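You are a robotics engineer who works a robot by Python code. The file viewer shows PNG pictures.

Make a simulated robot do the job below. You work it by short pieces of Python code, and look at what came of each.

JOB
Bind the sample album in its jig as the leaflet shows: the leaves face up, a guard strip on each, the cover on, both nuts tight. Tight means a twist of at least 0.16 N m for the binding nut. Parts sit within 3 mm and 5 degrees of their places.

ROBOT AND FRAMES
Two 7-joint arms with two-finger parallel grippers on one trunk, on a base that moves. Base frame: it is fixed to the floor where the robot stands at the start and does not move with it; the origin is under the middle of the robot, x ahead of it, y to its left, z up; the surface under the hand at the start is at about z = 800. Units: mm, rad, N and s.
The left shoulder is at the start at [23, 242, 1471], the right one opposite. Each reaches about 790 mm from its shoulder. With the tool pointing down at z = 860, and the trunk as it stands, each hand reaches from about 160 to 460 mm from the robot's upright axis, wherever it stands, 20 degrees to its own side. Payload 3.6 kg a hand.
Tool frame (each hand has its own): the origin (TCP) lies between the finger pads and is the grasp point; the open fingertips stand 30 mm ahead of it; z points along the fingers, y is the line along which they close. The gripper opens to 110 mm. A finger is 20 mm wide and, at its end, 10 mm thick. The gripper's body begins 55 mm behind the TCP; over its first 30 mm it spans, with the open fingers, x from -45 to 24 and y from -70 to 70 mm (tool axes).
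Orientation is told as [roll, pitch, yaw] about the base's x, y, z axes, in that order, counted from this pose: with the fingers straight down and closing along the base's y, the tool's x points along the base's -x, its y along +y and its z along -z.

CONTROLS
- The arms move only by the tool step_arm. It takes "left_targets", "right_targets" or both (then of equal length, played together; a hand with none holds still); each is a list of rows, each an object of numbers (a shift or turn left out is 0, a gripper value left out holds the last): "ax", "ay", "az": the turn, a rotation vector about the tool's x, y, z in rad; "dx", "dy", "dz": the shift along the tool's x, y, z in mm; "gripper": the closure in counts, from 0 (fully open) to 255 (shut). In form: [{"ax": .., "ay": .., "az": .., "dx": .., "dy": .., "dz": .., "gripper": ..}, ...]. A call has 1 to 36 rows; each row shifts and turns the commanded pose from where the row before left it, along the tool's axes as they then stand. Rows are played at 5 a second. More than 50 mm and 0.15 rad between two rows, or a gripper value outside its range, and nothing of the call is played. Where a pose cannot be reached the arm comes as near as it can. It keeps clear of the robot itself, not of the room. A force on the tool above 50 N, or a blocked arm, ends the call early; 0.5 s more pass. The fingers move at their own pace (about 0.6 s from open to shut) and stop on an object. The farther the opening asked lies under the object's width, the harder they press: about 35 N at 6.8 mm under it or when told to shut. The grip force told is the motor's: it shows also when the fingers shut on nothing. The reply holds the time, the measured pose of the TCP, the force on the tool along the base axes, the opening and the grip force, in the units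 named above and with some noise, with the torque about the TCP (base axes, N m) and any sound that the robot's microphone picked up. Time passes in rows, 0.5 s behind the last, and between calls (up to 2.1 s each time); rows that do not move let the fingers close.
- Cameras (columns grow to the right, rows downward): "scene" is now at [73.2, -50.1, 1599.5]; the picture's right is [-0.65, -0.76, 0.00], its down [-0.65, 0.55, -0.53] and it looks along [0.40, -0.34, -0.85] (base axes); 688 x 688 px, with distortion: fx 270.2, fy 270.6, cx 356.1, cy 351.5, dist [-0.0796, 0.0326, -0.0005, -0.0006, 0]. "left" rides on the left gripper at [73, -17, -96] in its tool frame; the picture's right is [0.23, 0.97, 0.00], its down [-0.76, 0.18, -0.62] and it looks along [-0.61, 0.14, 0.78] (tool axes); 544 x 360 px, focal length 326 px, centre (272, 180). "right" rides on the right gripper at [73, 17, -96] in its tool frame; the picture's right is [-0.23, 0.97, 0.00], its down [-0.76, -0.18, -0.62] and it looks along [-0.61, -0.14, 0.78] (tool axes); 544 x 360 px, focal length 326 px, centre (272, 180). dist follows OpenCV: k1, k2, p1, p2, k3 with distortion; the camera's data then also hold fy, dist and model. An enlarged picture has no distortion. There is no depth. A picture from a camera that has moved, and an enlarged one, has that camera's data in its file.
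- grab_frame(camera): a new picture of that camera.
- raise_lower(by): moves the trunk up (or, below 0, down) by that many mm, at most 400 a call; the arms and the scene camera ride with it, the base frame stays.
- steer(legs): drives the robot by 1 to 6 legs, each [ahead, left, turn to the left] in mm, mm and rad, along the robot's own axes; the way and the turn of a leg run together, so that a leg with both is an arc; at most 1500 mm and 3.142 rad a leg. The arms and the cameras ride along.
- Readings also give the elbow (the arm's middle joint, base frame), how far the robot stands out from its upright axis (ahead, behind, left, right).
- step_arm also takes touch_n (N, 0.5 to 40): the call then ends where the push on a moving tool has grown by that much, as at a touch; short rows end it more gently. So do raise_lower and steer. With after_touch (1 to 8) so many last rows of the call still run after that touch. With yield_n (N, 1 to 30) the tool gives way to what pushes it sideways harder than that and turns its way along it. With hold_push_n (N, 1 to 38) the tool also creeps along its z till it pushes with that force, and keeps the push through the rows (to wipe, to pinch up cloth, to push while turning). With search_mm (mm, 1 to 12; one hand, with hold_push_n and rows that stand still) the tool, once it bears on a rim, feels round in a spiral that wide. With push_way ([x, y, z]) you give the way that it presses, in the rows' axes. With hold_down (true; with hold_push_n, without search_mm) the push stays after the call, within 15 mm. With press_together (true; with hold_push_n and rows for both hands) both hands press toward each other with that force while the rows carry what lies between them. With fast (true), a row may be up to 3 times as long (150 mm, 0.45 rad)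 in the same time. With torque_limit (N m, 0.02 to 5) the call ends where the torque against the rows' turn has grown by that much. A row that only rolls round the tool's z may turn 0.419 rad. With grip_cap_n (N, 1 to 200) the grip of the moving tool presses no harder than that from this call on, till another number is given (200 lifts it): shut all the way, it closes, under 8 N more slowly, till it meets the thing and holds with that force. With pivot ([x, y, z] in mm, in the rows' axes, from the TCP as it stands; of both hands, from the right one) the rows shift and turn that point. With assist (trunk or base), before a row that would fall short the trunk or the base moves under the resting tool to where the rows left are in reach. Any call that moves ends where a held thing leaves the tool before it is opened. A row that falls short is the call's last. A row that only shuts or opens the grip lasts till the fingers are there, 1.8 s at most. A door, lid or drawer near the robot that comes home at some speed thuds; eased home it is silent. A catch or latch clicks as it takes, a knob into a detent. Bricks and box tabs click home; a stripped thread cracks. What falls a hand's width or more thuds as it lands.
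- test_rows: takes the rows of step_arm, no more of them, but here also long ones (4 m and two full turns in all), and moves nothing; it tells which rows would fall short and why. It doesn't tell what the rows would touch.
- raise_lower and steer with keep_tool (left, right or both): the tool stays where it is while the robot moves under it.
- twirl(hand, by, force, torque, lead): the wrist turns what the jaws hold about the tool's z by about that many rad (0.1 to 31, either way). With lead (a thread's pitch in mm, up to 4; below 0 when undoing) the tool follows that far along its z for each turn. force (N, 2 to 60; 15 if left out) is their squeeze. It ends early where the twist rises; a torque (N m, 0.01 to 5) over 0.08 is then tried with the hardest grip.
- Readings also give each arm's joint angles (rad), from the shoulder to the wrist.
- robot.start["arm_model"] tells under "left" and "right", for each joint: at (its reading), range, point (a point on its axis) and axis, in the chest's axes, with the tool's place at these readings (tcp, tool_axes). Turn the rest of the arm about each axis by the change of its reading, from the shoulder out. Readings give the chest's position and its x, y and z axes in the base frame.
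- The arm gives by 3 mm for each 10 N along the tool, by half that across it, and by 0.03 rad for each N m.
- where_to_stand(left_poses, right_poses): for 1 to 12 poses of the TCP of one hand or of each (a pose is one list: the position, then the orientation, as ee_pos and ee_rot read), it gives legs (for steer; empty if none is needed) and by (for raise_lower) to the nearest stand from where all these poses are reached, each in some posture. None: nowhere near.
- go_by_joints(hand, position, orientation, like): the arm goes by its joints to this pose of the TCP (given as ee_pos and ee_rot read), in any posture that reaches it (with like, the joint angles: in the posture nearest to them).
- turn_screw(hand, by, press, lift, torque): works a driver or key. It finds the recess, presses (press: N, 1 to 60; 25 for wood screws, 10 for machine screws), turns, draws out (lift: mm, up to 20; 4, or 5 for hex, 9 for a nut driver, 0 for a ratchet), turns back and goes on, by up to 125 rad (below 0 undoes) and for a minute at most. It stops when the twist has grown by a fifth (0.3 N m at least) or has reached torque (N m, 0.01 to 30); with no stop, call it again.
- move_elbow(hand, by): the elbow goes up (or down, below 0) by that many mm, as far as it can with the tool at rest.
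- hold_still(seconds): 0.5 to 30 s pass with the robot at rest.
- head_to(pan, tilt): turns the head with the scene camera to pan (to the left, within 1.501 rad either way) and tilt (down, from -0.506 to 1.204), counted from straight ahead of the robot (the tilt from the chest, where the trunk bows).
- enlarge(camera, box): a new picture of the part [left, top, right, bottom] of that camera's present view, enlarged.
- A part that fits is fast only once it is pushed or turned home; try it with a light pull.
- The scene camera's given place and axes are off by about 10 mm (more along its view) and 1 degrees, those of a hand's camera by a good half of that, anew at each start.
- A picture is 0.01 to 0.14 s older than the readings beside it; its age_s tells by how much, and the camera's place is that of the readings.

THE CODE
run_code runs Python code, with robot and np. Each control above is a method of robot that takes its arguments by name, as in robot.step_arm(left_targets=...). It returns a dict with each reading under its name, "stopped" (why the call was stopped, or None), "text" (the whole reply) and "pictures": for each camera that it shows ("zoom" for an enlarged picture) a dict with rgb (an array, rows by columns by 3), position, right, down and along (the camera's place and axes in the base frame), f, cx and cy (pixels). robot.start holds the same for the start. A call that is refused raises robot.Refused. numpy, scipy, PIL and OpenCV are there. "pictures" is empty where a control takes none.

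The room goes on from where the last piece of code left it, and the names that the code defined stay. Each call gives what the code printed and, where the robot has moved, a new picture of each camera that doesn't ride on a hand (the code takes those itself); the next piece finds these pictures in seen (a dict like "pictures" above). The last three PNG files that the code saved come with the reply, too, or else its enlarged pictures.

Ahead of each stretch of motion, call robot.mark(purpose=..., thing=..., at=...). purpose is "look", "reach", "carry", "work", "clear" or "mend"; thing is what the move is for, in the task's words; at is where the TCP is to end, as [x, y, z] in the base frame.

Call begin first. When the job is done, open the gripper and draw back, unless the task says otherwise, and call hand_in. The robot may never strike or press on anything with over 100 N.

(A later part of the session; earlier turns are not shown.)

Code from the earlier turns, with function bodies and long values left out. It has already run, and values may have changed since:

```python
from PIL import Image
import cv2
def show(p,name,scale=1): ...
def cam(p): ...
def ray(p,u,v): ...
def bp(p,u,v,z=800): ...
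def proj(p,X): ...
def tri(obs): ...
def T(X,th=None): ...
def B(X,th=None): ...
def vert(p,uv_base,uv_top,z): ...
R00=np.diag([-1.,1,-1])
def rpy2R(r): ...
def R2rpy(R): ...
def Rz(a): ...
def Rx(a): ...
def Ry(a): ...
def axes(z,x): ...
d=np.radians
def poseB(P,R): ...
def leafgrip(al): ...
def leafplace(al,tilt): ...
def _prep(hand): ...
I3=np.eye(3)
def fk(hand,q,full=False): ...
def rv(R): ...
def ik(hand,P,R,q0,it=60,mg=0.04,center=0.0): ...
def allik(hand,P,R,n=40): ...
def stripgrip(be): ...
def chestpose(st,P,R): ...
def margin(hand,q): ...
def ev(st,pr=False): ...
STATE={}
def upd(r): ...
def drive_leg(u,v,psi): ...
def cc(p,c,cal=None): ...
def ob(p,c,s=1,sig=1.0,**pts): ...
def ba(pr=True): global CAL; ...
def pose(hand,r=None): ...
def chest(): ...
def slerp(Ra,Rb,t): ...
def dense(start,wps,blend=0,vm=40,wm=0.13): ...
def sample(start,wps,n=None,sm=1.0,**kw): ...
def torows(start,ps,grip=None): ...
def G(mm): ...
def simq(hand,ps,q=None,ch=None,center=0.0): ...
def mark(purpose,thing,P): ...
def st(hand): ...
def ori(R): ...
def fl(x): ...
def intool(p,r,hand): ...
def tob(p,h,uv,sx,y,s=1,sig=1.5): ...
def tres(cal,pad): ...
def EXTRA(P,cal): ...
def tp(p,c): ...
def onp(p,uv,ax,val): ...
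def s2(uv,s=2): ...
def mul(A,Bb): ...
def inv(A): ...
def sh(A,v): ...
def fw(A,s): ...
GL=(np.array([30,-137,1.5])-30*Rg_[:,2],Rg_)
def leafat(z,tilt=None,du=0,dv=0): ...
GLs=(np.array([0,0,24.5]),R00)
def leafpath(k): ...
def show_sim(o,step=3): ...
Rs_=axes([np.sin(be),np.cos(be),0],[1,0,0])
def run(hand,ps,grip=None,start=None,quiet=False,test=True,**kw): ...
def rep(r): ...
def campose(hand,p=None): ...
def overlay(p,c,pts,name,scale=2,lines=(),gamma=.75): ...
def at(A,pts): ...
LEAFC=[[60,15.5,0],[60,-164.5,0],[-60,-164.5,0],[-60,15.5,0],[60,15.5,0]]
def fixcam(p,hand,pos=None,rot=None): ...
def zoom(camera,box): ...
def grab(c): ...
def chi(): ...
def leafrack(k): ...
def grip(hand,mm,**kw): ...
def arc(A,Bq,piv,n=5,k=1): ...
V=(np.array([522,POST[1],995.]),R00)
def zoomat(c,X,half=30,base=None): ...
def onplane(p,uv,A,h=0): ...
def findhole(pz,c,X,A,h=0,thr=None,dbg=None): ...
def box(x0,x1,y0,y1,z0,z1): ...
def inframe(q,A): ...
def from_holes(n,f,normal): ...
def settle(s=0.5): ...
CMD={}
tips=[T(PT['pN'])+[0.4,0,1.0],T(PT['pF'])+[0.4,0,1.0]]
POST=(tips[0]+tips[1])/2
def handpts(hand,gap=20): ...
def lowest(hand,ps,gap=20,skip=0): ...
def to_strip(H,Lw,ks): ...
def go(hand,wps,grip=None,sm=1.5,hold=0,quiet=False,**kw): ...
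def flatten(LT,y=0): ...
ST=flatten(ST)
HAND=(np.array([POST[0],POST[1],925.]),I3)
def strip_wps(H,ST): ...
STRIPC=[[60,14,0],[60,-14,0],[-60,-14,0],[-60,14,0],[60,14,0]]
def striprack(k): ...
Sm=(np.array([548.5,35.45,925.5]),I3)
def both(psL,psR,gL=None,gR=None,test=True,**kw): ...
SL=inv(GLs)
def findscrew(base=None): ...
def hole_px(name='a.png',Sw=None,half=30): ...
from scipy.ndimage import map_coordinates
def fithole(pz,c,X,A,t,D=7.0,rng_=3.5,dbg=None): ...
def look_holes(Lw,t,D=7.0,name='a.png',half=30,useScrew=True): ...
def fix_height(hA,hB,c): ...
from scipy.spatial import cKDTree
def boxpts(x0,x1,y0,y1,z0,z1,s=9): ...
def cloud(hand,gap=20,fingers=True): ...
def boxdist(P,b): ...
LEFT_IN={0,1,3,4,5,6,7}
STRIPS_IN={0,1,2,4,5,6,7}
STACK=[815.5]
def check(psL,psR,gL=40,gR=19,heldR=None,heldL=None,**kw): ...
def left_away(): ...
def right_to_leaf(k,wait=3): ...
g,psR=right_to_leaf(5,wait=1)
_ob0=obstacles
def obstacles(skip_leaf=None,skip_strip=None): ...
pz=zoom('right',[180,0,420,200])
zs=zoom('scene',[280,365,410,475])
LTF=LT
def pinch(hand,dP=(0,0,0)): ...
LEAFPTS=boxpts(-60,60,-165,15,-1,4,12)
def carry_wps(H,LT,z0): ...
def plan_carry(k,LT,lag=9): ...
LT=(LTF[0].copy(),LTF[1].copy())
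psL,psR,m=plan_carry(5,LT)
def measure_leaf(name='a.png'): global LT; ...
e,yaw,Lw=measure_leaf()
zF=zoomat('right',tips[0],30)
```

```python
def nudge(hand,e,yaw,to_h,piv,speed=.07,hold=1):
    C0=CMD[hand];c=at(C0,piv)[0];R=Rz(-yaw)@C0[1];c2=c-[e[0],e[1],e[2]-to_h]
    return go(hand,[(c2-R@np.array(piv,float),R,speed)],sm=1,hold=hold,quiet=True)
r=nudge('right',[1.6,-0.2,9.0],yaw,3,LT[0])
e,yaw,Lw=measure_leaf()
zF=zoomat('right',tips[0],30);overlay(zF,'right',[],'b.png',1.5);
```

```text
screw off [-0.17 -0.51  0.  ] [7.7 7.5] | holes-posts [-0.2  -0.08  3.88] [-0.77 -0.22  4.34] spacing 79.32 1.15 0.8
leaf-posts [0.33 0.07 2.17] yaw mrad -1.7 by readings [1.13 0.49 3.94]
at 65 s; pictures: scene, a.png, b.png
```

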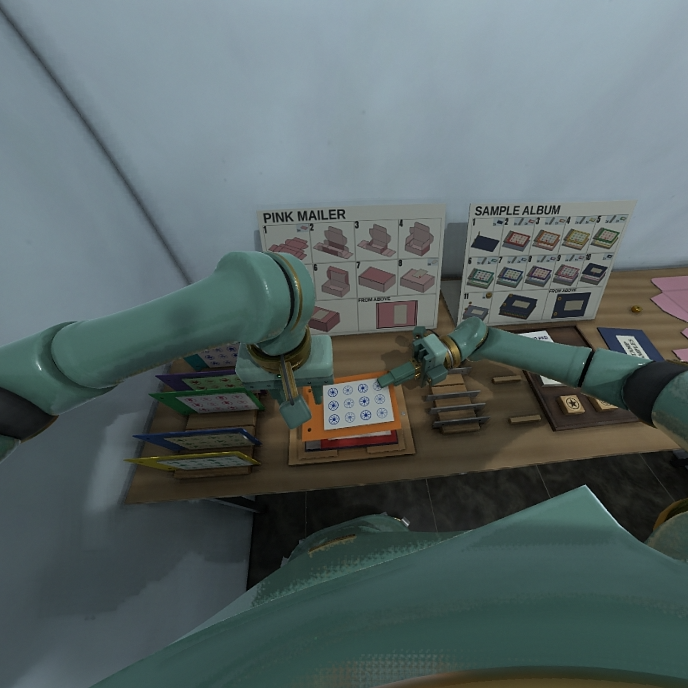

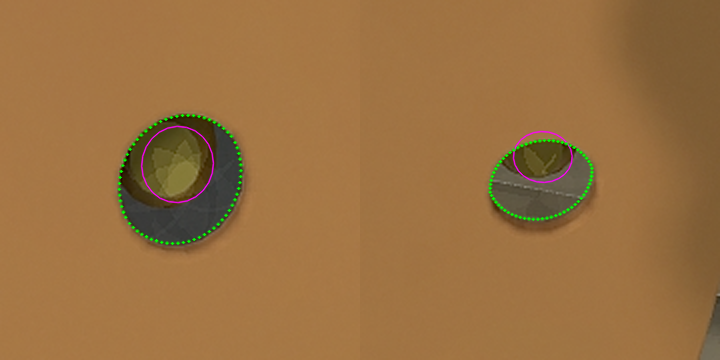

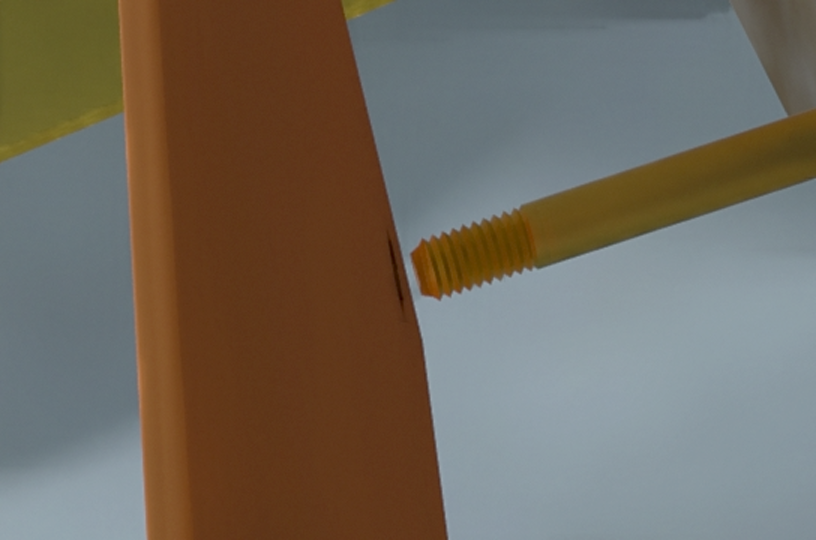

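```python
def thread_leaf(e,yaw,z_end,tilt_end):
    C0=CMD['right'];piv=LT[0];c=at(C0,piv)[0];R=Rz(-yaw)@C0[1];out=[]
    for h,tl,k in((e[2]-1.0,0,.04),(-7,0,.1),(z_end-POST[2],tilt_end-d(9),.15)):
        R2=Rx(-tl)@R;c2=c-[e[0],e[1],e[2]-h];out.append((c2-R2@piv,R2,k))
    r=go('right',out,sm=1,touch_n=3.5);return r
mark('carry','orange leaf',CMD['right'][0]-[0,0,14])
r=thread_leaf(e+[.2,.3,.5],yaw,848,d(11.5))
pl=zoom('left',[150,0,420,180]);show(pl,'a.png',1.5)
```

```text
right P [ 585.82 -129.81  881.9 ] z [-0.34  0.93 -0.16] x [ 0.94  0.33 -0.06] gap 3.9 gf 35.3 F [-0.08  0.4  -0.4 ] q [ 0.62  0.89 -1.07  1.47 -0.97  1.36 -0.72] elbow [ 446.14 -459.11 1048.9 ]
at 67 s; pictures: scene, a.png
```

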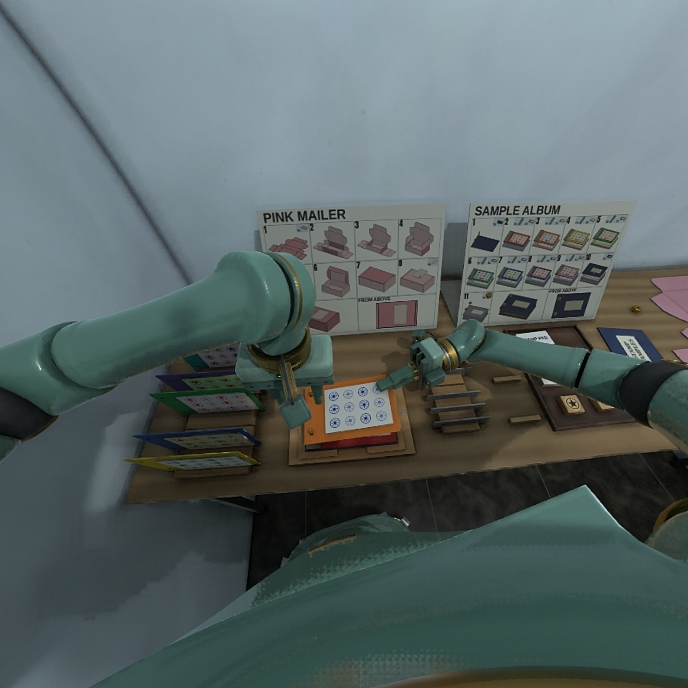

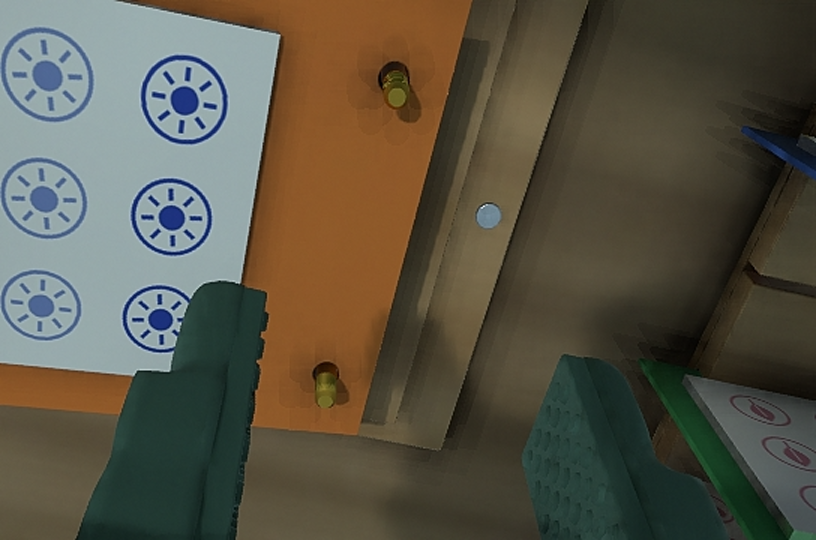

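```python
GS=(np.array([-38,-2.0,0])-30*Rs_[:,2],Rs_)
def release_to_strip(ks,leafname):
    H=CMD['right'];sg,w=to_strip(H,mul(H,LT),ks);w=w+[(sg[0],sg[1],.3)]
    ps=[H]+sample(H,w,sm=2)+[sg]
    check([],ps,44,14,skip_strip=ks)
    mark('reach','guard strip (after letting go of the %s leaf)'%leafname,sg[0])
    r=run('right',ps,grip={0:G(14)},start=H);CMD['right']=sg;print(pose('right')[0]-sg[0])
    a=grab('left');pz=zoom('right',[150,20,420,200])
    b=overlay(pz,'right',[],None,1,lines=[at(striprack(ks),STRIPC)])
    Image.fromarray(np.hstack([a['rgb'],b])).save('a.png')
release_to_strip(4,'orange')
```

```text
hands [131, 135, 147, 162, 173, 183, 194, 205, 216, 228, 236, 241, 242, 237, 233, 230, 230, 230, 230, 230, 231, 232, 232]
left 
right 11:strip2 9:strip2 9:strip2 17:strip2 15:strip5 11:strip5 10:srack 6:srack 6:srack
right P [ 631.93 -313.65  849.4 ] z [-0.    0.14 -0.99] x [0.   0.99 0.14] gap 14.0 gf 0.1 F [ 1.49 -1.07  1.1 ] q [ 0.93  1.25 -1.31  1.87 -2.2   1.31 -1.12] elbow [ 435.86 -520.5  1148.3 ]
[ 0.13 -0.97 -0.81]
at 72 s; pictures: scene, a.png
```

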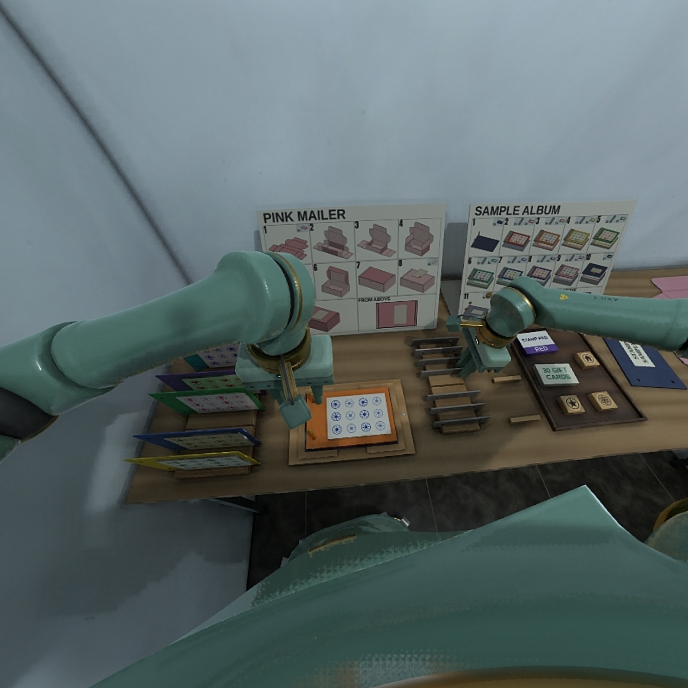

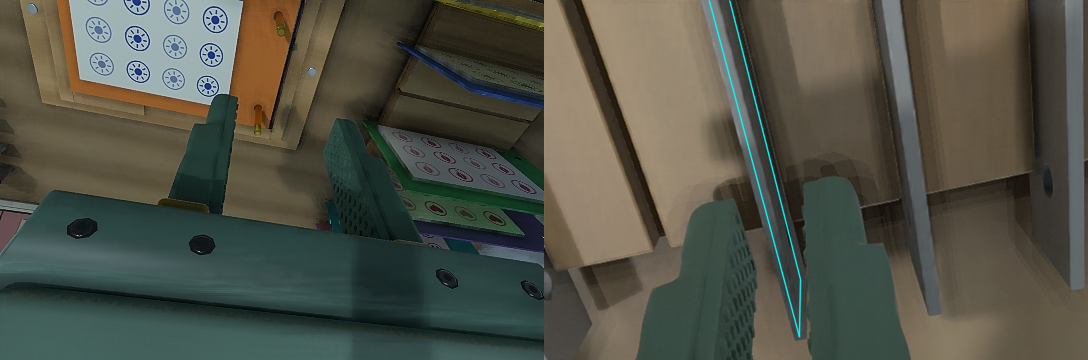

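```python
def fit_strip(S0,name='b.png'):
    pz=zoom('left',[190,0,370,225]);q=tp(pz,'left');im=np.log(cv2.GaussianBlur(pz['rgb'].astype(np.float32),(0,0),.7)+10)
    E=[([x,14,1.5],[0,1,0]) for x in np.linspace(-57,57,24)]+[([x,-14,1.5],[0,-1,0]) for x in list(np.linspace(-15,57,16))+[-57,-54]]
    E+=[([60,y,1.5],[1,0,0]) for y in np.linspace(-12,12,16)]+[([-60,y,-1.2],[-1,0,0]) for y in np.linspace(-12,12,16)]
    P=np.array([e[0] for e in E],float);N=np.array([e[1] for e in E],float)
    def score(X,w):
        def smp(e):
            Q=P+e*N;Q=Q[None]+X[:,None,:3];Q[...,1]+=X[:,3:4]*P[:,0];uv=proj(q,at(S0,Q.reshape(-1,3)))
            return np.stack([map_coordinates(im[...,k],[uv[:,1],uv[:,0]],order=1,mode='nearest') for k in range(3)],1).reshape(len(X),-1,3)
        return np.sqrt(np.linalg.norm(smp(-w)-smp(w),axis=2)).mean(1)
    best=np.zeros(4)
    for rr,stp,w in(((5,4,4,.01),(.7,.7,1,.01),.9),((.8,.8,1.2,.008),(.2,.2,.3,.004),.45)):
        X=best+np.stack(np.meshgrid(*[np.arange(-a,a+1e-9,b) for a,b in zip(rr,stp)]),-1).reshape(-1,4);sc=score(X,w);best=X[sc.argmax()]
    S=(at(S0,best[:3])[0],S0[1]@Rz(best[3]));print('strip off',best[:3],round(best[3]*1000),S[0],round(sc.max(),2))
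    overlay(pz,'left',at(S,[[40,0,1.5]]),name,1.5,lines=[at(sh(S,[0,0,1.5]),STRIPC)]);return S
def strip_to_hand(ks):
    global ST,Sm
    r=pinch('right');assert 1.2<STATE['right_finger_gap']<3.5;STRIPS_IN.discard(ks)
    ST=inv(GS);w=strip_wps(CMD['right'],ST)
    check([],sample(CMD['right'],w,sm=2),44,3,heldR=at(ST,boxpts(-60,60,-14,14,-1.5,1.5)))
    mark('carry','guard strip',w[-1][0])
    r=go('right',w,sm=2,hold=1)
    Sm=fit_strip(HAND)
strip_to_hand(4)
```

```text
right P [ 633.57 -312.66  850.6 ] z [-0.    0.14 -0.99] x [0.   0.99 0.14] gap 2.4 gf 34.6 F [0.29 0.8  0.3 ] q [ 0.93  1.25 -1.31  1.87 -2.2   1.31 -1.13] elbow [ 435.86 -520.5  1148.3 ]
hands [230, 227, 224, 221, 217, 204, 189, 175, 163, 152, 141, 132, 121, 109, 95, 81, 66, 52, 40, 29, 22, 22]
left 
right 0:srack 13:srack
right P [506.78   4.42 925.2 ] z [0.14 0.99 0.  ] x [ 0.99 -0.14  0.  ] gap 2.4 gf 34.5 F [0.01 0.45 0.9 ] q [ 0.24  0.76 -1.    2.02 -0.55  0.29 -0.68] elbow [ 368.99 -440.43  991.5 ]
strip off [ 2. -1. -1.] 2 [548.89  34.38 924.  ] 0.62
at 78 s; pictures: scene, b.png
```

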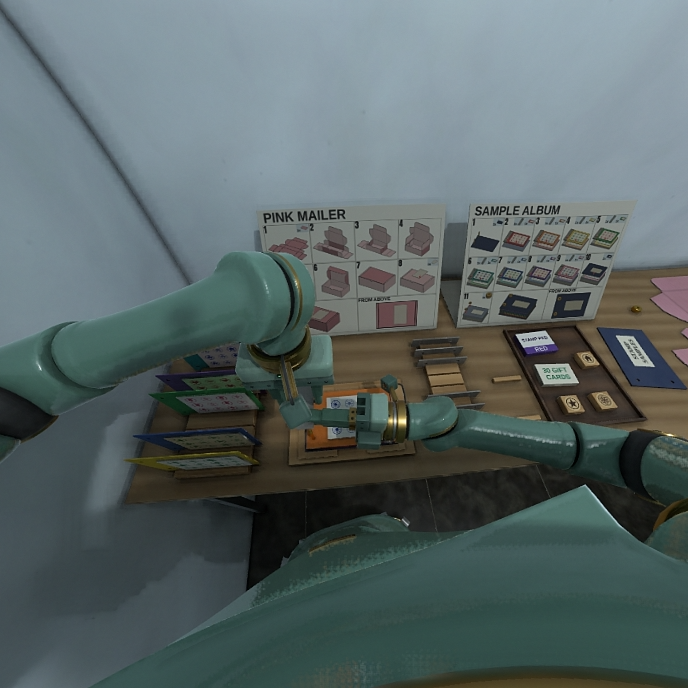

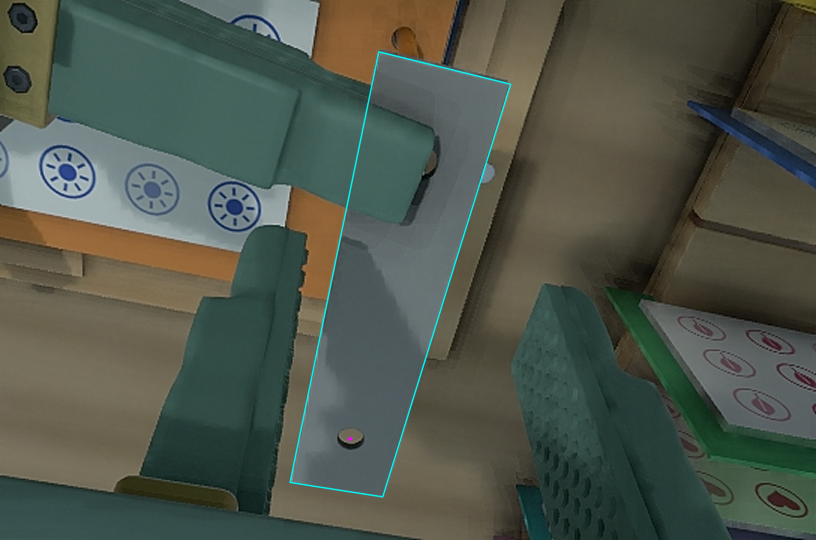

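```python
def take_strip(Sm):
    global SL
    tg=(Sm[0]+[0,0,24.5],Rz(np.arctan2(Sm[1][1,0],Sm[1][0,0]))@R00)
    mark('reach','guard strip',tg[0])
    r=go('left',[(tg[0]+[-2,0,27],tg[1],.5),(tg[0],tg[1],.35)],hold=1,quiet=True);print('landed off',pose('left')[0]-tg[0])
    assert np.abs(pose('left')[0]-tg[0]).max()<2.5
    r=grip('left',0);print('right F',STATE['right_ft_force'])
    assert 25<STATE['left_finger_gap']<28.5
    SL=inv(GLs);tgL=mul((POST+[0,0,5.5],I3),GLs);mark('carry','guard strip',tgL[0])
    psR=[CMD['right']]+sample(CMD['right'],[fw(CMD['right'],-90)],sm=1.5)
    psL=[CMD['left']]*3+sample(CMD['left'],[(tgL[0],tgL[1],.5)],sm=1.5)+[tgL]
    r=both(psL,psR,gR={0:G(19)})
    return measure_strip()
def measure_strip():
    Sw=mul(pose('left'),SL);hA,hB,off=look_holes(Sw,2.3,7.2);c=tp(grab('left'),'left')['position'];a,b=fix_height(hA,hB,c)
    e=(a+b)/2-off-POST;yaw=np.arctan2((b-a)[1],(b-a)[0])-np.arctan2(*(tips[1]-tips[0])[[1,0]])
    print('strip-posts',e,'yaw mrad',round(yaw*1000,1),'strip in tool',mul(inv(pose('left')),((a+b)/2,I3))[0]);return e,yaw
e,yaw=take_strip(Sm)
```

```text
landed off [ 1.45 -1.33 -0.6 ]
left P [550.79  33.26 948.1 ] z [-0.  0. -1.] x [-1. -0.  0.] gap 26.8 gf 35.1 F [ 0.04 -0.09  1.1 ] q [ 1.15  0.2  -1.31  1.84  1.95 -2.31  2.17] elbow [ 454.14  300.96 1076.5 ]
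right F [0.2, -0.6, -0.7]
left P [547.11  34.74 894.4 ] z [-0.  0. -1.] x [-1. -0.  0.] gap 26.8 gf 35.4 F [ 0.73  0.56 -1.  ] q [ 0.99  0.19 -1.29  1.79  1.74 -2.27  2.04] elbow [ 426.79  293.09 1037.4 ]
right P [492.95 -86.59 924.2 ] z [0.14 0.99 0.  ] x [ 0.99 -0.14  0.  ] gap 19.3 gf 0.0 F [ 0.23  0.22 -0.6 ] q [-0.02  0.97 -0.76  2.08 -0.45  0.53 -0.89] elbow [ 327.76 -503.21 1035.1 ]
screw off [-0.33 -1.33  0.  ] [7.4 7.6] | holes-posts [0.66 1.09 4.16] [1.68 1.12 4.01] spacing 80.92 1.32 0.77
strip-posts [0.35 0.82 5.53] yaw mrad 0.3 strip in tool [ 0.16  0.08 23.06]
at 82 s; pictures: scene, a.png
```

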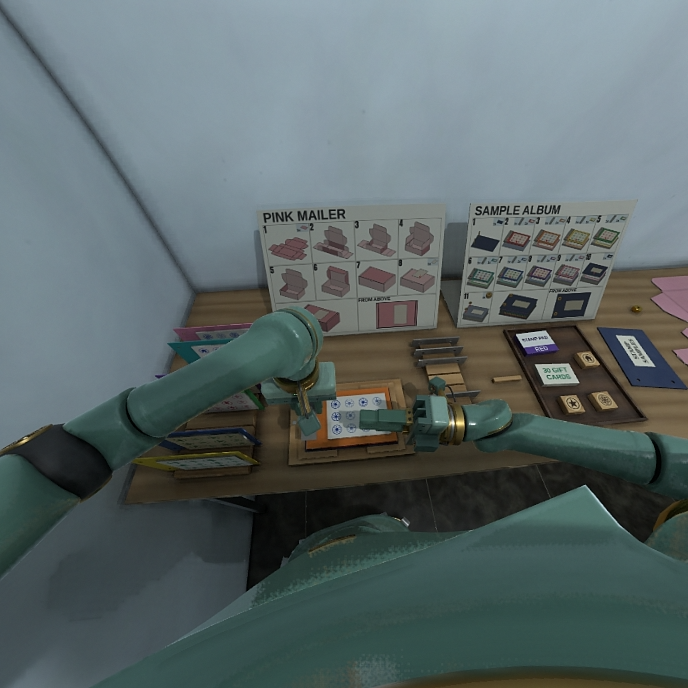

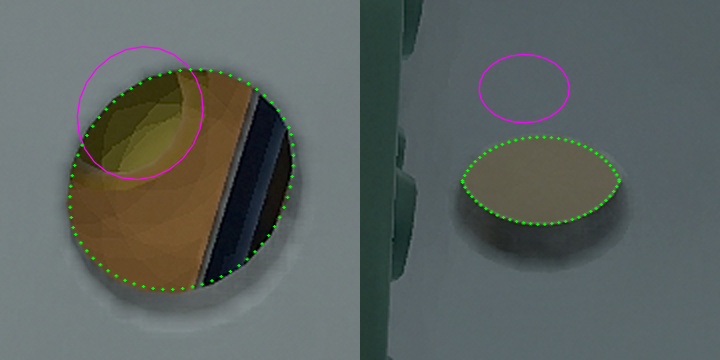

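```python
tips=[t+[-.15,-.4,0] for t in tips];POST=(tips[0]+tips[1])/2;e=e+[.15,.4,0]
PITCH=4.6
def seat_strip(e,yaw,i,margin=1.5):
    C0=CMD['left'];R=Rz(-yaw)@C0[1];tipz=pose('left')[0][2]-30;drop=tipz-(812.1+PITCH*i+margin)
    t1=C0[0]-[e[0],e[1],max(e[2]-3,.5)];t2=C0[0]-[e[0],e[1],e[2]+7];t3=C0[0]-[e[0],e[1],drop]
    mark('carry','guard strip',t3)
    r=go('left',[(t1,R,.05),(t2,R,.1),(t3,R,.12)],sm=1,touch_n=9)
    a=zoom('left',[150,0,420,240]);b=zoom('right',[290,0,544,168]);Image.fromarray(np.hstack([a['rgb'],b['rgb']])).save('a.png');return r
r=seat_strip(e,yaw,1)
```

```text
left P [546.8   34.48 848.3 ] z [-0.  0. -1.] x [-1. -0.  0.] gap 26.8 gf 35.0 F [ 0.45 -0.01 -0.4 ] q [ 0.88  0.18 -1.27  1.7   1.55 -2.17  1.89] elbow [ 406.43  283.75 1011.5 ]
at 85 s; pictures: scene, a.png
```

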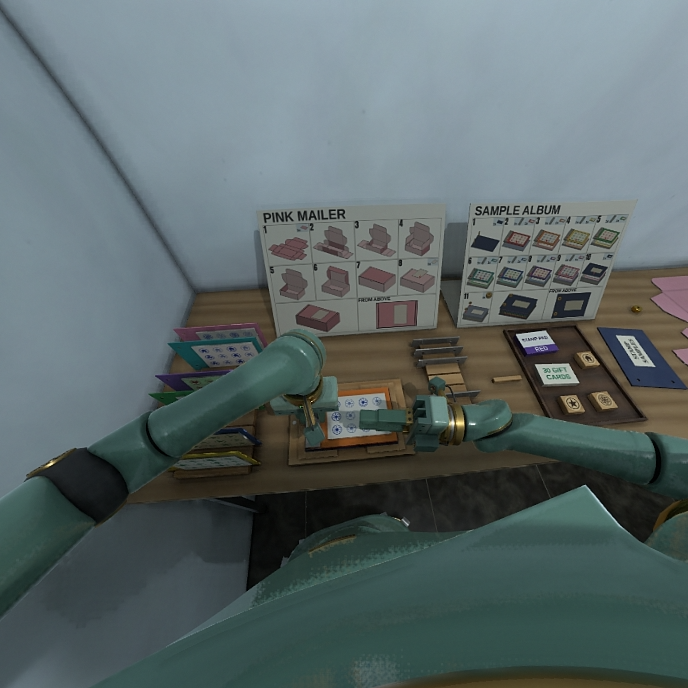

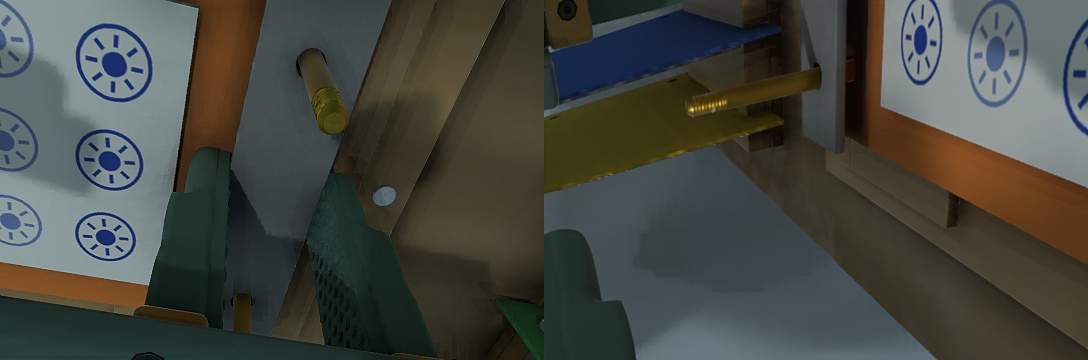

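```python
STACK[0]=820
psL=left_away();g,psR=right_to_leaf(0,wait=1);psR=psR+[psR[-1]]
check(psL,psR,37,19,skip_leaf=0)
o=simq('right',psR,center=0.002);print(np.array([x[0] for x in o])[::2],[x[3].round().tolist() for x in o[-2:]])
print(robot.test_rows(left_targets=torows(CMD['left'],psL+[psL[-1]]*(len(psR)-len(psL))),right_targets=torows(CMD['right'],psR))['text'])
```

```text
hands [37, 36, 36, 42, 63, 76, 99, 128, 143, 150, 146, 145, 145, 139, 132, 120, 108, 104, 103, 107, 112, 115, 117, 117]
left 0:stack 7:stack
right 15:leaf1a 11:leaf1a 7:leaf1a 7:leaf1a 7:leaf1a
[[-0.03  0.98 -0.76  2.09 -0.45  0.53 -0.89]
 [-0.01  0.98 -0.77  2.1  -0.51  0.52 -0.94]
 [ 0.04  0.99 -0.8   2.13 -0.63  0.49 -1.03]
 [ 0.11  1.01 -0.85  2.17 -0.76  0.45 -1.1 ]
 [ 0.19  1.04 -0.93  2.22 -0.9   0.38 -1.13]
 [ 0.33  1.07 -1.07  2.27 -1.09  0.29 -1.1 ]
 [ 0.59  1.1  -1.35  2.33 -1.43  0.14 -0.87]
 [ 0.51  1.07 -1.25  2.38 -2.17  0.26 -0.44]
 [ 0.42  0.83 -1.15  2.32 -2.48  0.48 -0.4 ]
 [ 0.41  0.56 -1.15  2.16 -2.62  0.61 -0.42]
 [ 0.4   0.41 -1.15  2.03 -2.65  0.63 -0.47]
 [ 0.39  0.35 -1.13  1.97 -2.65  0.64 -0.52]] [[394.0, -321.0, 941.0], [392.0, -320.0, 940.0]]
every row is in reach
at 85 s; pictures: scene
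```

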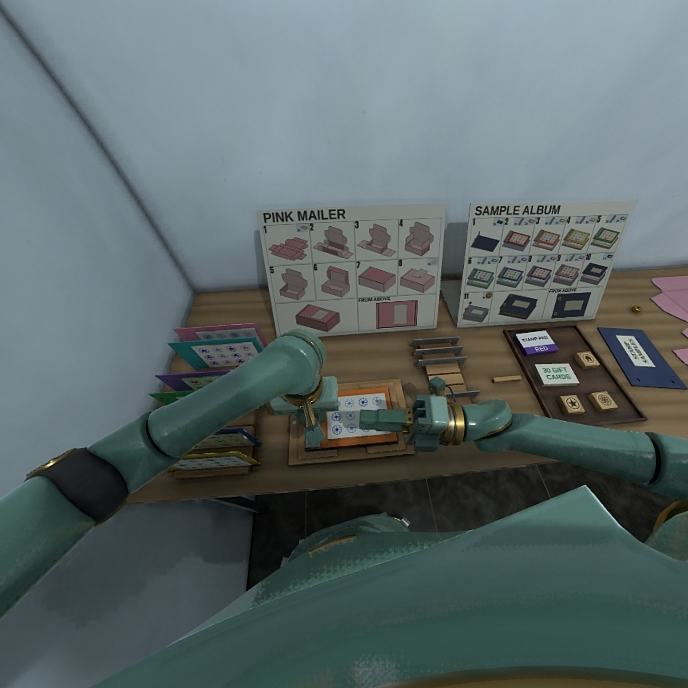

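```python
def right_to_leaf(k,wait=1):
    g=mul(leafrack(k),GL);C0=CMD['right']
    mid=(np.array([max(g[0][0],530),-25,950]),g[1]);pre=fw(g,-55)
    w=arc(C0,mid,[0,0,0],3)+[(pre[0],pre[1],.9),(g[0],g[1],.4)]
    return g,[C0]*wait+sample(C0,w,sm=2)+[g]
def next_leaf(k,name):
    psL=left_away();g,psR=right_to_leaf(k)
    m=check(psL,psR,37,19,skip_leaf=k);assert m>20
    o=simq('right',psR,center=0.002);print('min q6',min(x[0][5] for x in o).round(2),o[-1][0])
    mark('reach',name+' leaf',g[0])
    r=both(psL,psR,gL={0:G(37),8:G(44)});print(pose('right')[0]-g[0])
    pz=zoom('right',[180,0,420,200]);a=overlay(pz,'right',[],None,1,lines=[at(leafrack(k),LEAFC)])
    zs=zoom('scene',[280,365,410,475]);Image.fromarray(np.hstack([a,cv2.resize(zs['rgb'],(360,360),interpolation=cv2.INTER_AREA)])).save('a.png')
next_leaf(0,'yellow')
```

```text
hands [37, 35, 32, 35, 51, 59, 78, 105, 134, 135, 140, 136, 129, 122, 112, 99, 89, 91, 96, 103, 108, 113, 116, 117, 117]
left 0:stack 7:stack
right 19:leaf1a 14:leaf1a 10:leaf1a 7:leaf1a 7:leaf1a 7:leaf1a
min q6 0.26 [ 0.39  0.35 -1.14  1.97 -2.65  0.64 -0.51]
left P [ 680.93   49.96 1163.4 ] z [ 0.77  0.   -0.64] x [-0.64  0.   -0.77] gap 44.1 gf 0.0 F [ 0.23  0.44 -0.6 ] q [ 1.37  0.16 -1.06  1.96  1.37 -2.33  1.97] elbow [ 483.1   296.22 1147.2 ]
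right P [463.77 139.77 904.1 ] z [ 0.03  0.94 -0.34] x [-0.08  0.34  0.94] gap 19.3 gf 0.1 F [0.14 0.18 0.4 ] q [ 0.47  0.38 -1.22  1.97 -2.69  0.58 -0.38] elbow [ 413.92 -325.32  951.3 ]
[ 3.64  0.46 -0.12]
at 90 s; pictures: scene, a.png
```

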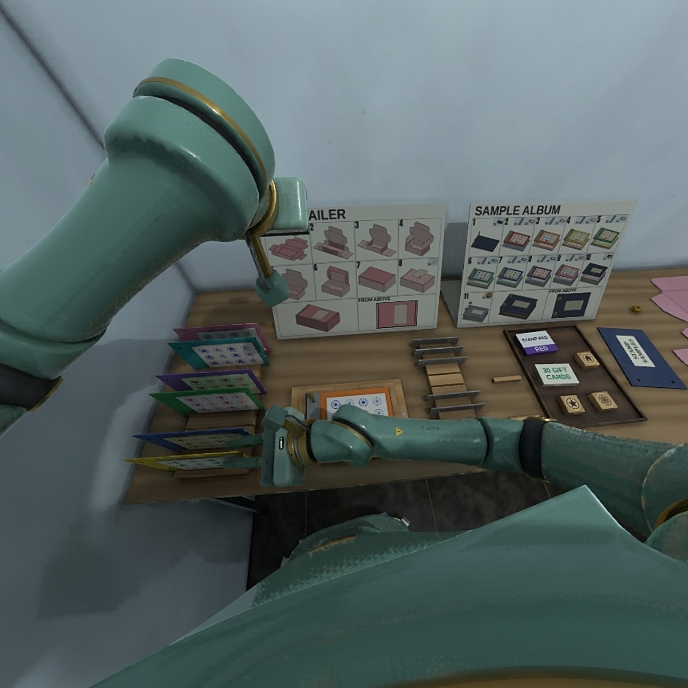

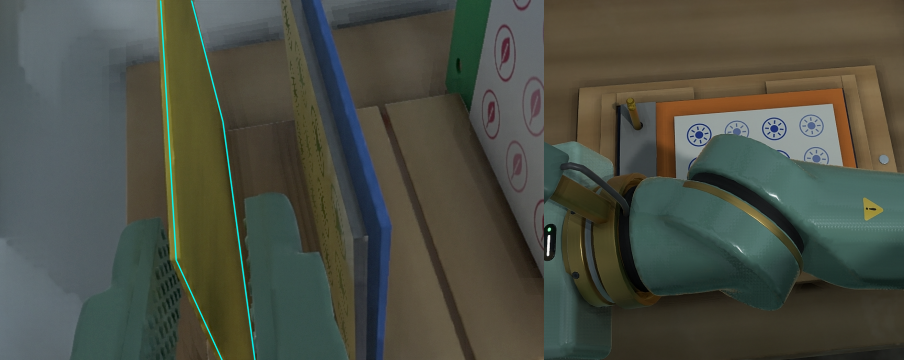

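```python
def pinch(hand,dP=(0,0,0)):
    C0=CMD[hand];t=sh(C0,dP);r=run(hand,[t,t,t],grip={1 if np.any(dP) else 0:255},start=C0,test=False);CMD[hand]=t;return r
r=pinch('right',[-1.5,0,0]);LEFT_IN.discard(0)
print(mul(inv(pose('right')),leafrack(0))[0],LT[0])
psL,psR,m=plan_carry(0,LT)
o=simq('right',psR,center=0.002);print(np.array([x[0] for x in o])[:16,4:].T)
```

```text
right P [459.8  138.57 904.  ] z [ 0.02  0.94 -0.34] x [-0.07  0.34  0.94] gap 4.1 gf 35.0 F [-2.53  0.69  0.4 ] q [ 0.47  0.38 -1.22  1.98 -2.68  0.59 -0.38] elbow [ 416.31 -324.53  952.5 ]
[ 19.36   3.   169.58] [ 20.61   2.37 170.24]
26
hands [112, 100, 83, 69, 70, 84, 109, 125, 128, 131, 134, 141, 151, 159, 169, 181, 194, 192, 170, 154, 141, 125, 104, 87, 80, 80]
left 
right 0:lrack 13:lrack 23:post0 16:post0 10:post0 7:post0 7:post0 7:post0 7:post0
[[-2.7  -2.72 -2.73 -2.69 -2.61 -2.49 -2.28 -2.04 -1.81 -1.61 -1.45 -1.34 -1.25 -1.19 -1.13 -1.09]
 [ 0.62  0.69  0.76  0.8   0.77  0.67  0.53  0.44  0.45  0.5   0.57  0.66  0.75  0.83  0.92  1.  ]
 [-0.39 -0.4  -0.4  -0.4  -0.41 -0.44 -0.53 -0.62 -0.68 -0.75 -0.79 -0.82 -0.82 -0.81 -0.8  -0.78]]
at 91 s; pictures: scene
```

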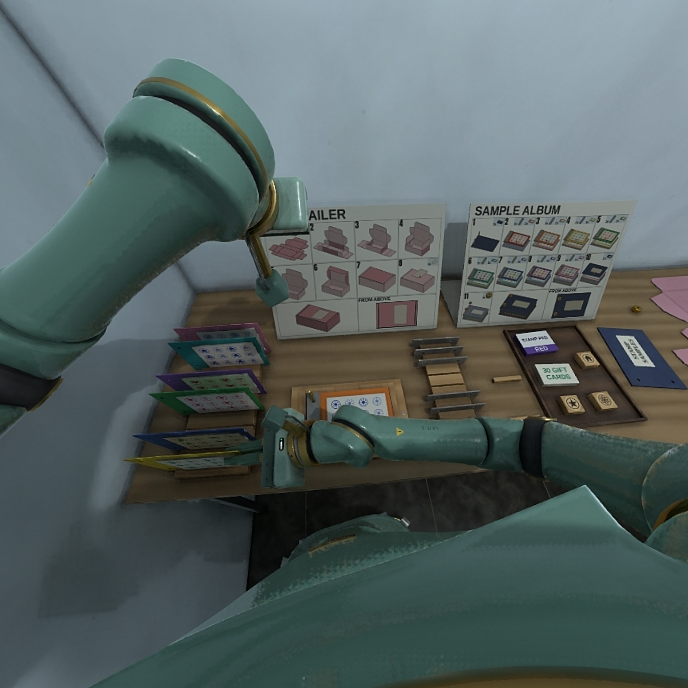

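```python
def carry_leaf(psL,psR,name):
    mark('carry',name+' leaf',psR[-1][0])
    r=both(psL,psR)
    e,yaw,Lw=measure_leaf('b.png');return e,yaw
e,yaw=carry_leaf(psL,psR,'yellow')
assert np.abs(e[:2]).max()<5 and 5<e[2]<13
r=nudge('right',e+[0,0,.6],yaw,3,LT[0])
e,yaw,Lw=measure_leaf()
zF=zoomat('right',tips[0],30);overlay(zF,'right',[],'c.png',1);
```

```text
left P [521.09  33.45 996.1 ] z [-0.  0. -1.] x [-1. -0.  0.] gap 44.1 gf 0.0 F [-0.22  0.23  0.2 ] q [ 1.28  0.21 -1.33  1.98  2.14 -2.35  2.36] elbow [ 469.94  308.27 1113.4 ]
right P [ 586.29 -132.69  900.4 ] z [-0.34  0.93 -0.13] x [ 0.94  0.34 -0.04] gap 3.9 gf 35.6 F [-0.53  0.42  0.  ] q [ 0.7   0.94 -1.17  1.51 -0.85  1.34 -0.76] elbow [ 449.12 -468.98 1063.8 ]
screw off [0.6  0.65 0.  ] [7.6 7.5] | holes-posts [ 2.01 -2.65  8.81] [ 2.08 -2.79  8.99] spacing 79.96 1.11 0.84
leaf-posts [ 2.09 -2.71  8.79] yaw mrad -1.7 by readings [ 1.34 -2.46  8.96]
screw off [0.23 1.1  0.  ] [7.6 7.7] | holes-posts [0.37 0.28 1.5 ] [0.48 0.1  1.69] spacing 80.0 1.21 0.84
leaf-posts [0.43 0.19 1.6 ] yaw mrad -2.2 by readings [0.21 0.88 1.66]
at 98 s; pictures: scene, b.png, a.png, c.png
```

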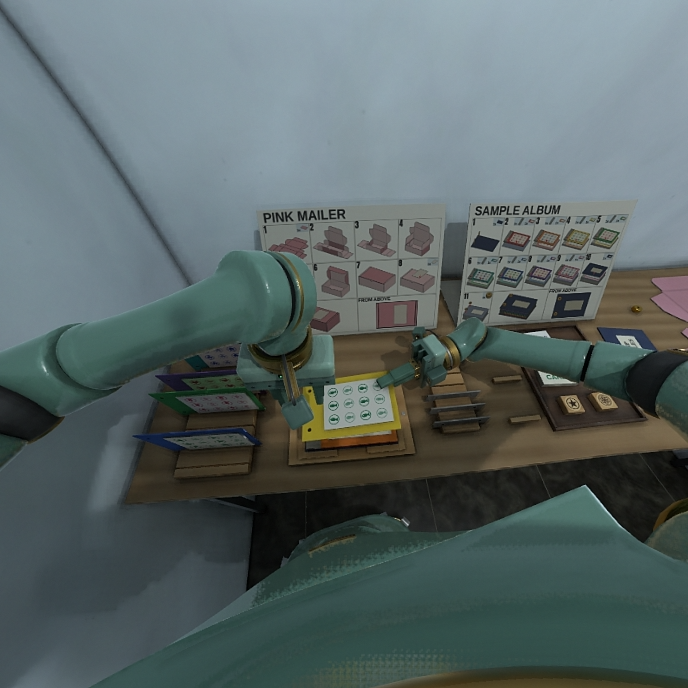

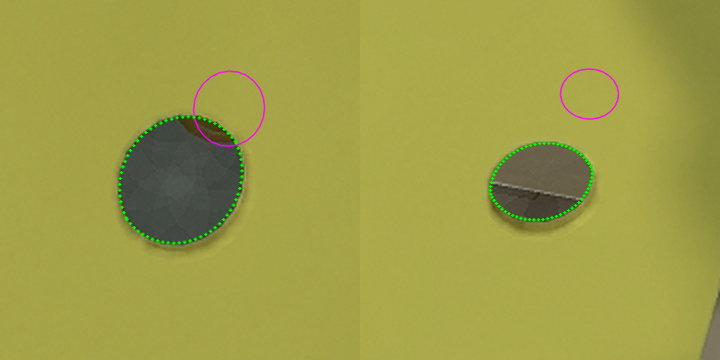

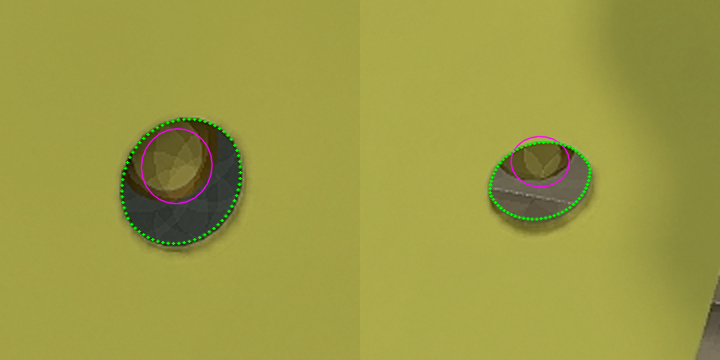

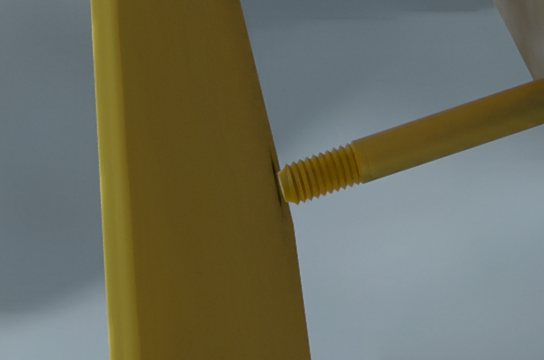

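```python
mark('carry','yellow leaf',CMD['right'][0]-[0,0,18])
r=thread_leaf(e+[.35,.25,.2],yaw,843,d(11.5))
pl=zoom('left',[150,0,420,180]);show(pl,'a.png',1)
```

```text
STOP: stopped in row 5 (right hand): the force on the tool changed by as much as was asked; the commanded pose now lies on the row's line, as far along as the tool got ["stopped in row 5 (right hand): the force on the tool changed by as much as was asked; the commanded pose now lies on the row's line, as far along as the tool got"]
right P [ 585.12 -129.26  888.2 ] z [-0.34  0.93 -0.13] x [ 0.94  0.33 -0.05] gap 3.9 gf 34.6 F [-0.89  0.02 -0.5 ] q [ 0.69  0.92 -1.18  1.48 -0.86  1.34 -0.79] elbow [ 453.48 -462.73 1056.2 ]
at 100 s; pictures: scene, a.png
```

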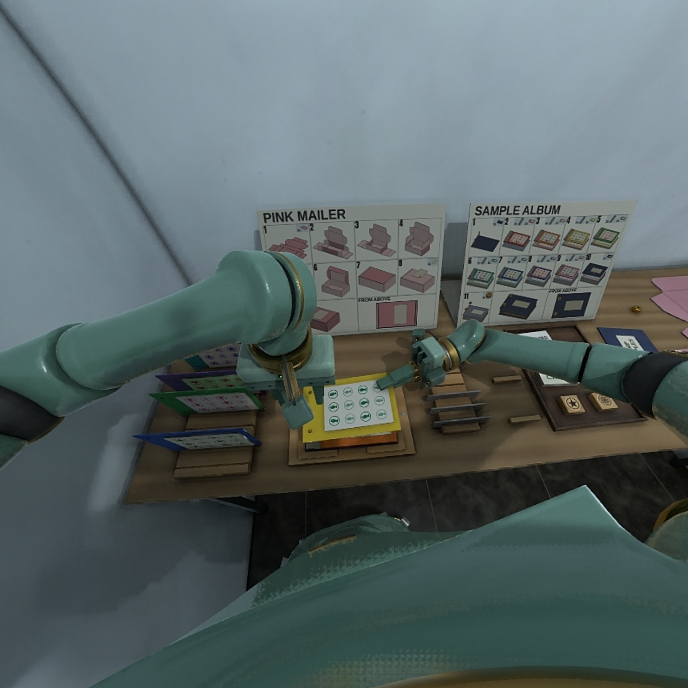

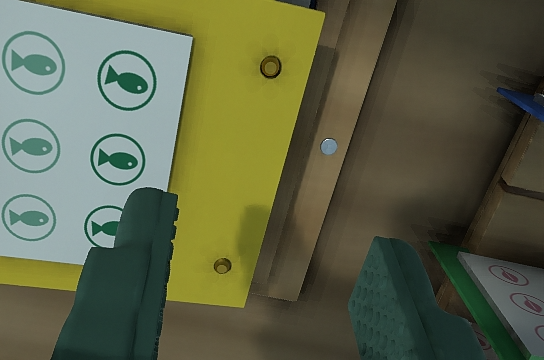

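```python
print(STATE['right_torque'])
zA=zoomat('left',tips[0],30);zB=zoomat('left',tips[1],30);zF=zoomat('right',tips[0],30)
Image.fromarray(np.vstack([np.hstack([zA['rgb'],zB['rgb']]),np.hstack([zF['rgb'],zF['rgb']*0])])).save('a.png')
```

```text
[-0.04, 0.0, 0.02]
at 100 s; pictures: a.png
```

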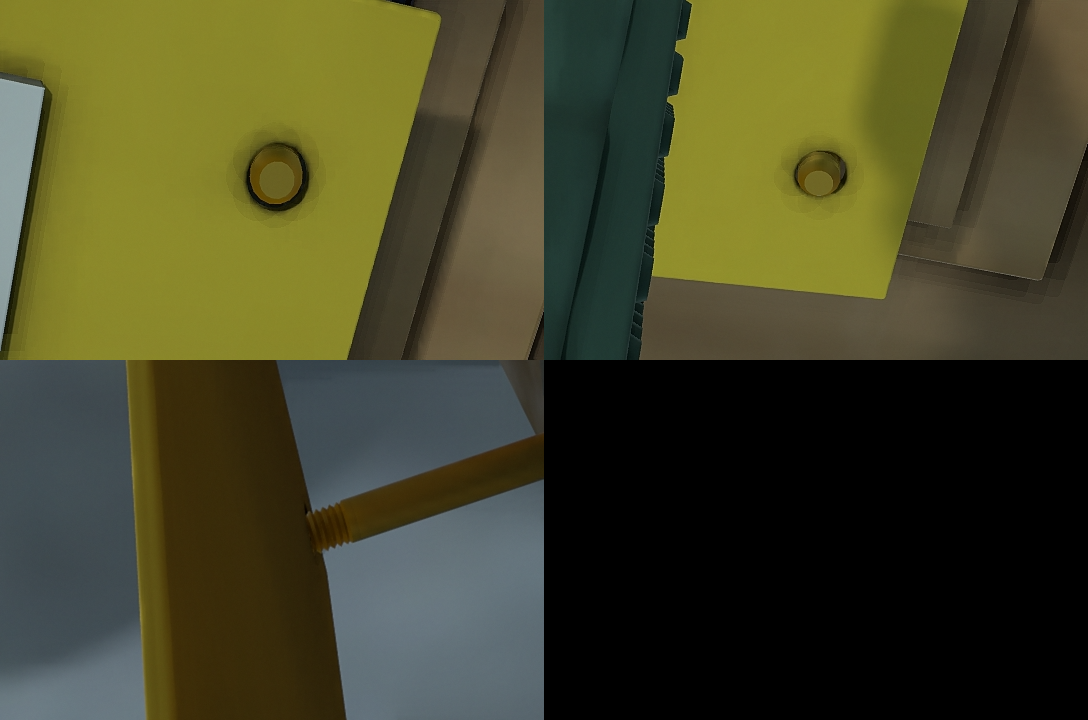

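```python
def sink_leaf(dz,dtilt,touch=5):
    C0=CMD['right'];piv=LT[0];c=at(C0,piv)[0]-[0,0,dz];R2=Rx(-dtilt)@C0[1]
    return go('right',[(c-R2@piv,R2,.12)],sm=1,touch_n=touch)
r=sink_leaf(18,d(2.5))
pl=zoom('left',[150,0,420,180]);show(pl,'a.png',1)
```

```text
right P [ 584.25 -128.57  877.1 ] z [-0.34  0.92 -0.19] x [ 0.94  0.33 -0.06] gap 3.9 gf 35.1 F [-0.63 -0.07 -0.4 ] q [ 0.7   0.92 -1.2   1.48 -0.89  1.3  -0.74] elbow [ 450.14 -462.2  1057.3 ]
at 101 s; pictures: scene, a.png
```

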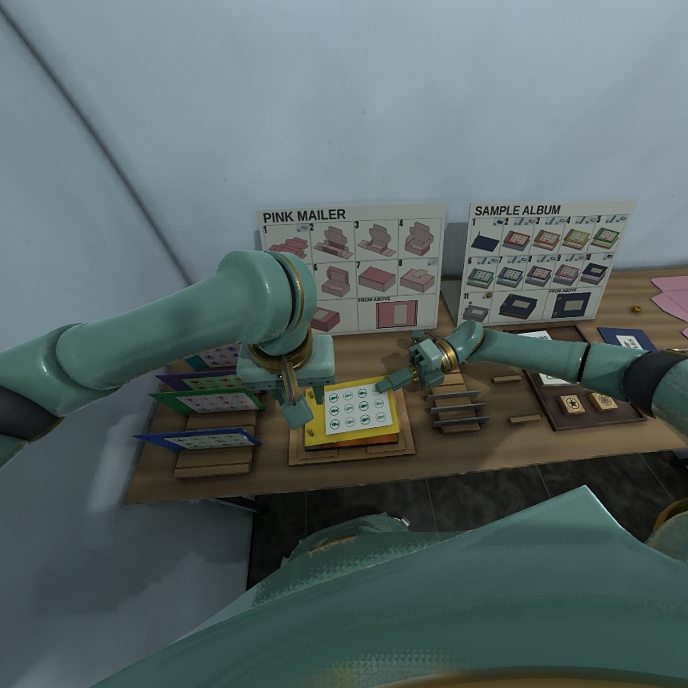

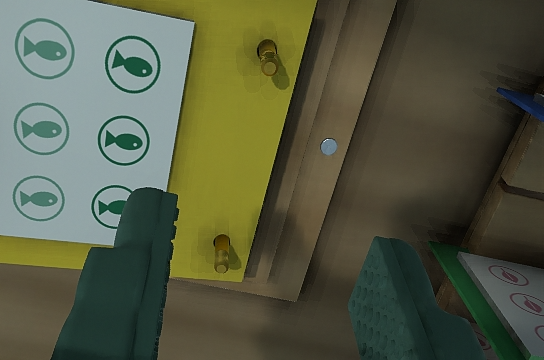

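```python
def check(psL,psR,gL=40,gR=19,heldR=None,heldL=None,needR=None,**kw):
    n=max(len(psL),len(psR));psL=list(psL)+[psL[-1] if psL else CMD['left']]*(n-len(psL));psR=list(psR)+[psR[-1] if psR else CMD['right']]*(n-len(psR))
    cl,cr=cloud('left',gL),cloud('right',gR);O=obstacles(**kw)
    if heldR is not None: cr=np.r_[cr,heldR]
    if heldL is not None: cl=np.r_[cl,heldL]
    hh=[];ol=[];orr=[]
    for a,b in zip(psL,psR):
        A,Bq=at(a,cl),at(b,cr);hh.append(cKDTree(A).query(Bq)[0].min())
        ol.append(min((round(boxdist(A,v)),k) for k,v in O.items()));orr.append(min((round(boxdist(Bq,v)),k) for k,v in O.items()))
    print('hands',int(min(hh)),'| left',' '.join('%d:%s'%x for x in ol if x[0]<15),'| right',' '.join('%d:%s'%x for x in orr if x[0]<15))
    if needR: assert min(orr)[0]>=needR
    return min(hh)
def release_to_strip(ks,leafname):
    H=CMD['right'];sg,w=to_strip(H,mul(H,LT),ks);w=w+[(sg[0],sg[1],.3)]
    ps=[H]+sample(H,w,sm=2)+[sg]
    check([],ps,44,14,skip_strip=ks,needR=4)
    mark('reach','guard strip (after letting go of the %s leaf)'%leafname,sg[0])
    r=run('right',ps,grip={0:G(14)},start=H);CMD['right']=sg;print(pose('right')[0]-sg[0])
    a=grab('left');pz=zoom('right',[150,20,420,200])
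    b=overlay(pz,'right',[],None,1,lines=[at(striprack(ks),STRIPC)])
    Image.fromarray(np.hstack([a['rgb'],b])).save('a.png')
release_to_strip(2,'yellow')
```

```text
hands 132 | left  | right 11:strip1 10:srack 6:srack 6:srack
right P [ 572.33 -312.58  852.5 ] z [ 0.    0.13 -0.99] x [0.   0.99 0.13] gap 13.8 gf 0.1 F [-0.21  0.68  0.7 ] q [ 0.92  1.37 -1.41  2.1  -2.28  1.22 -0.94] elbow [ 410.1  -540.22 1171.6 ]
[0.53 0.09 2.29]
at 106 s; pictures: scene, a.png
```

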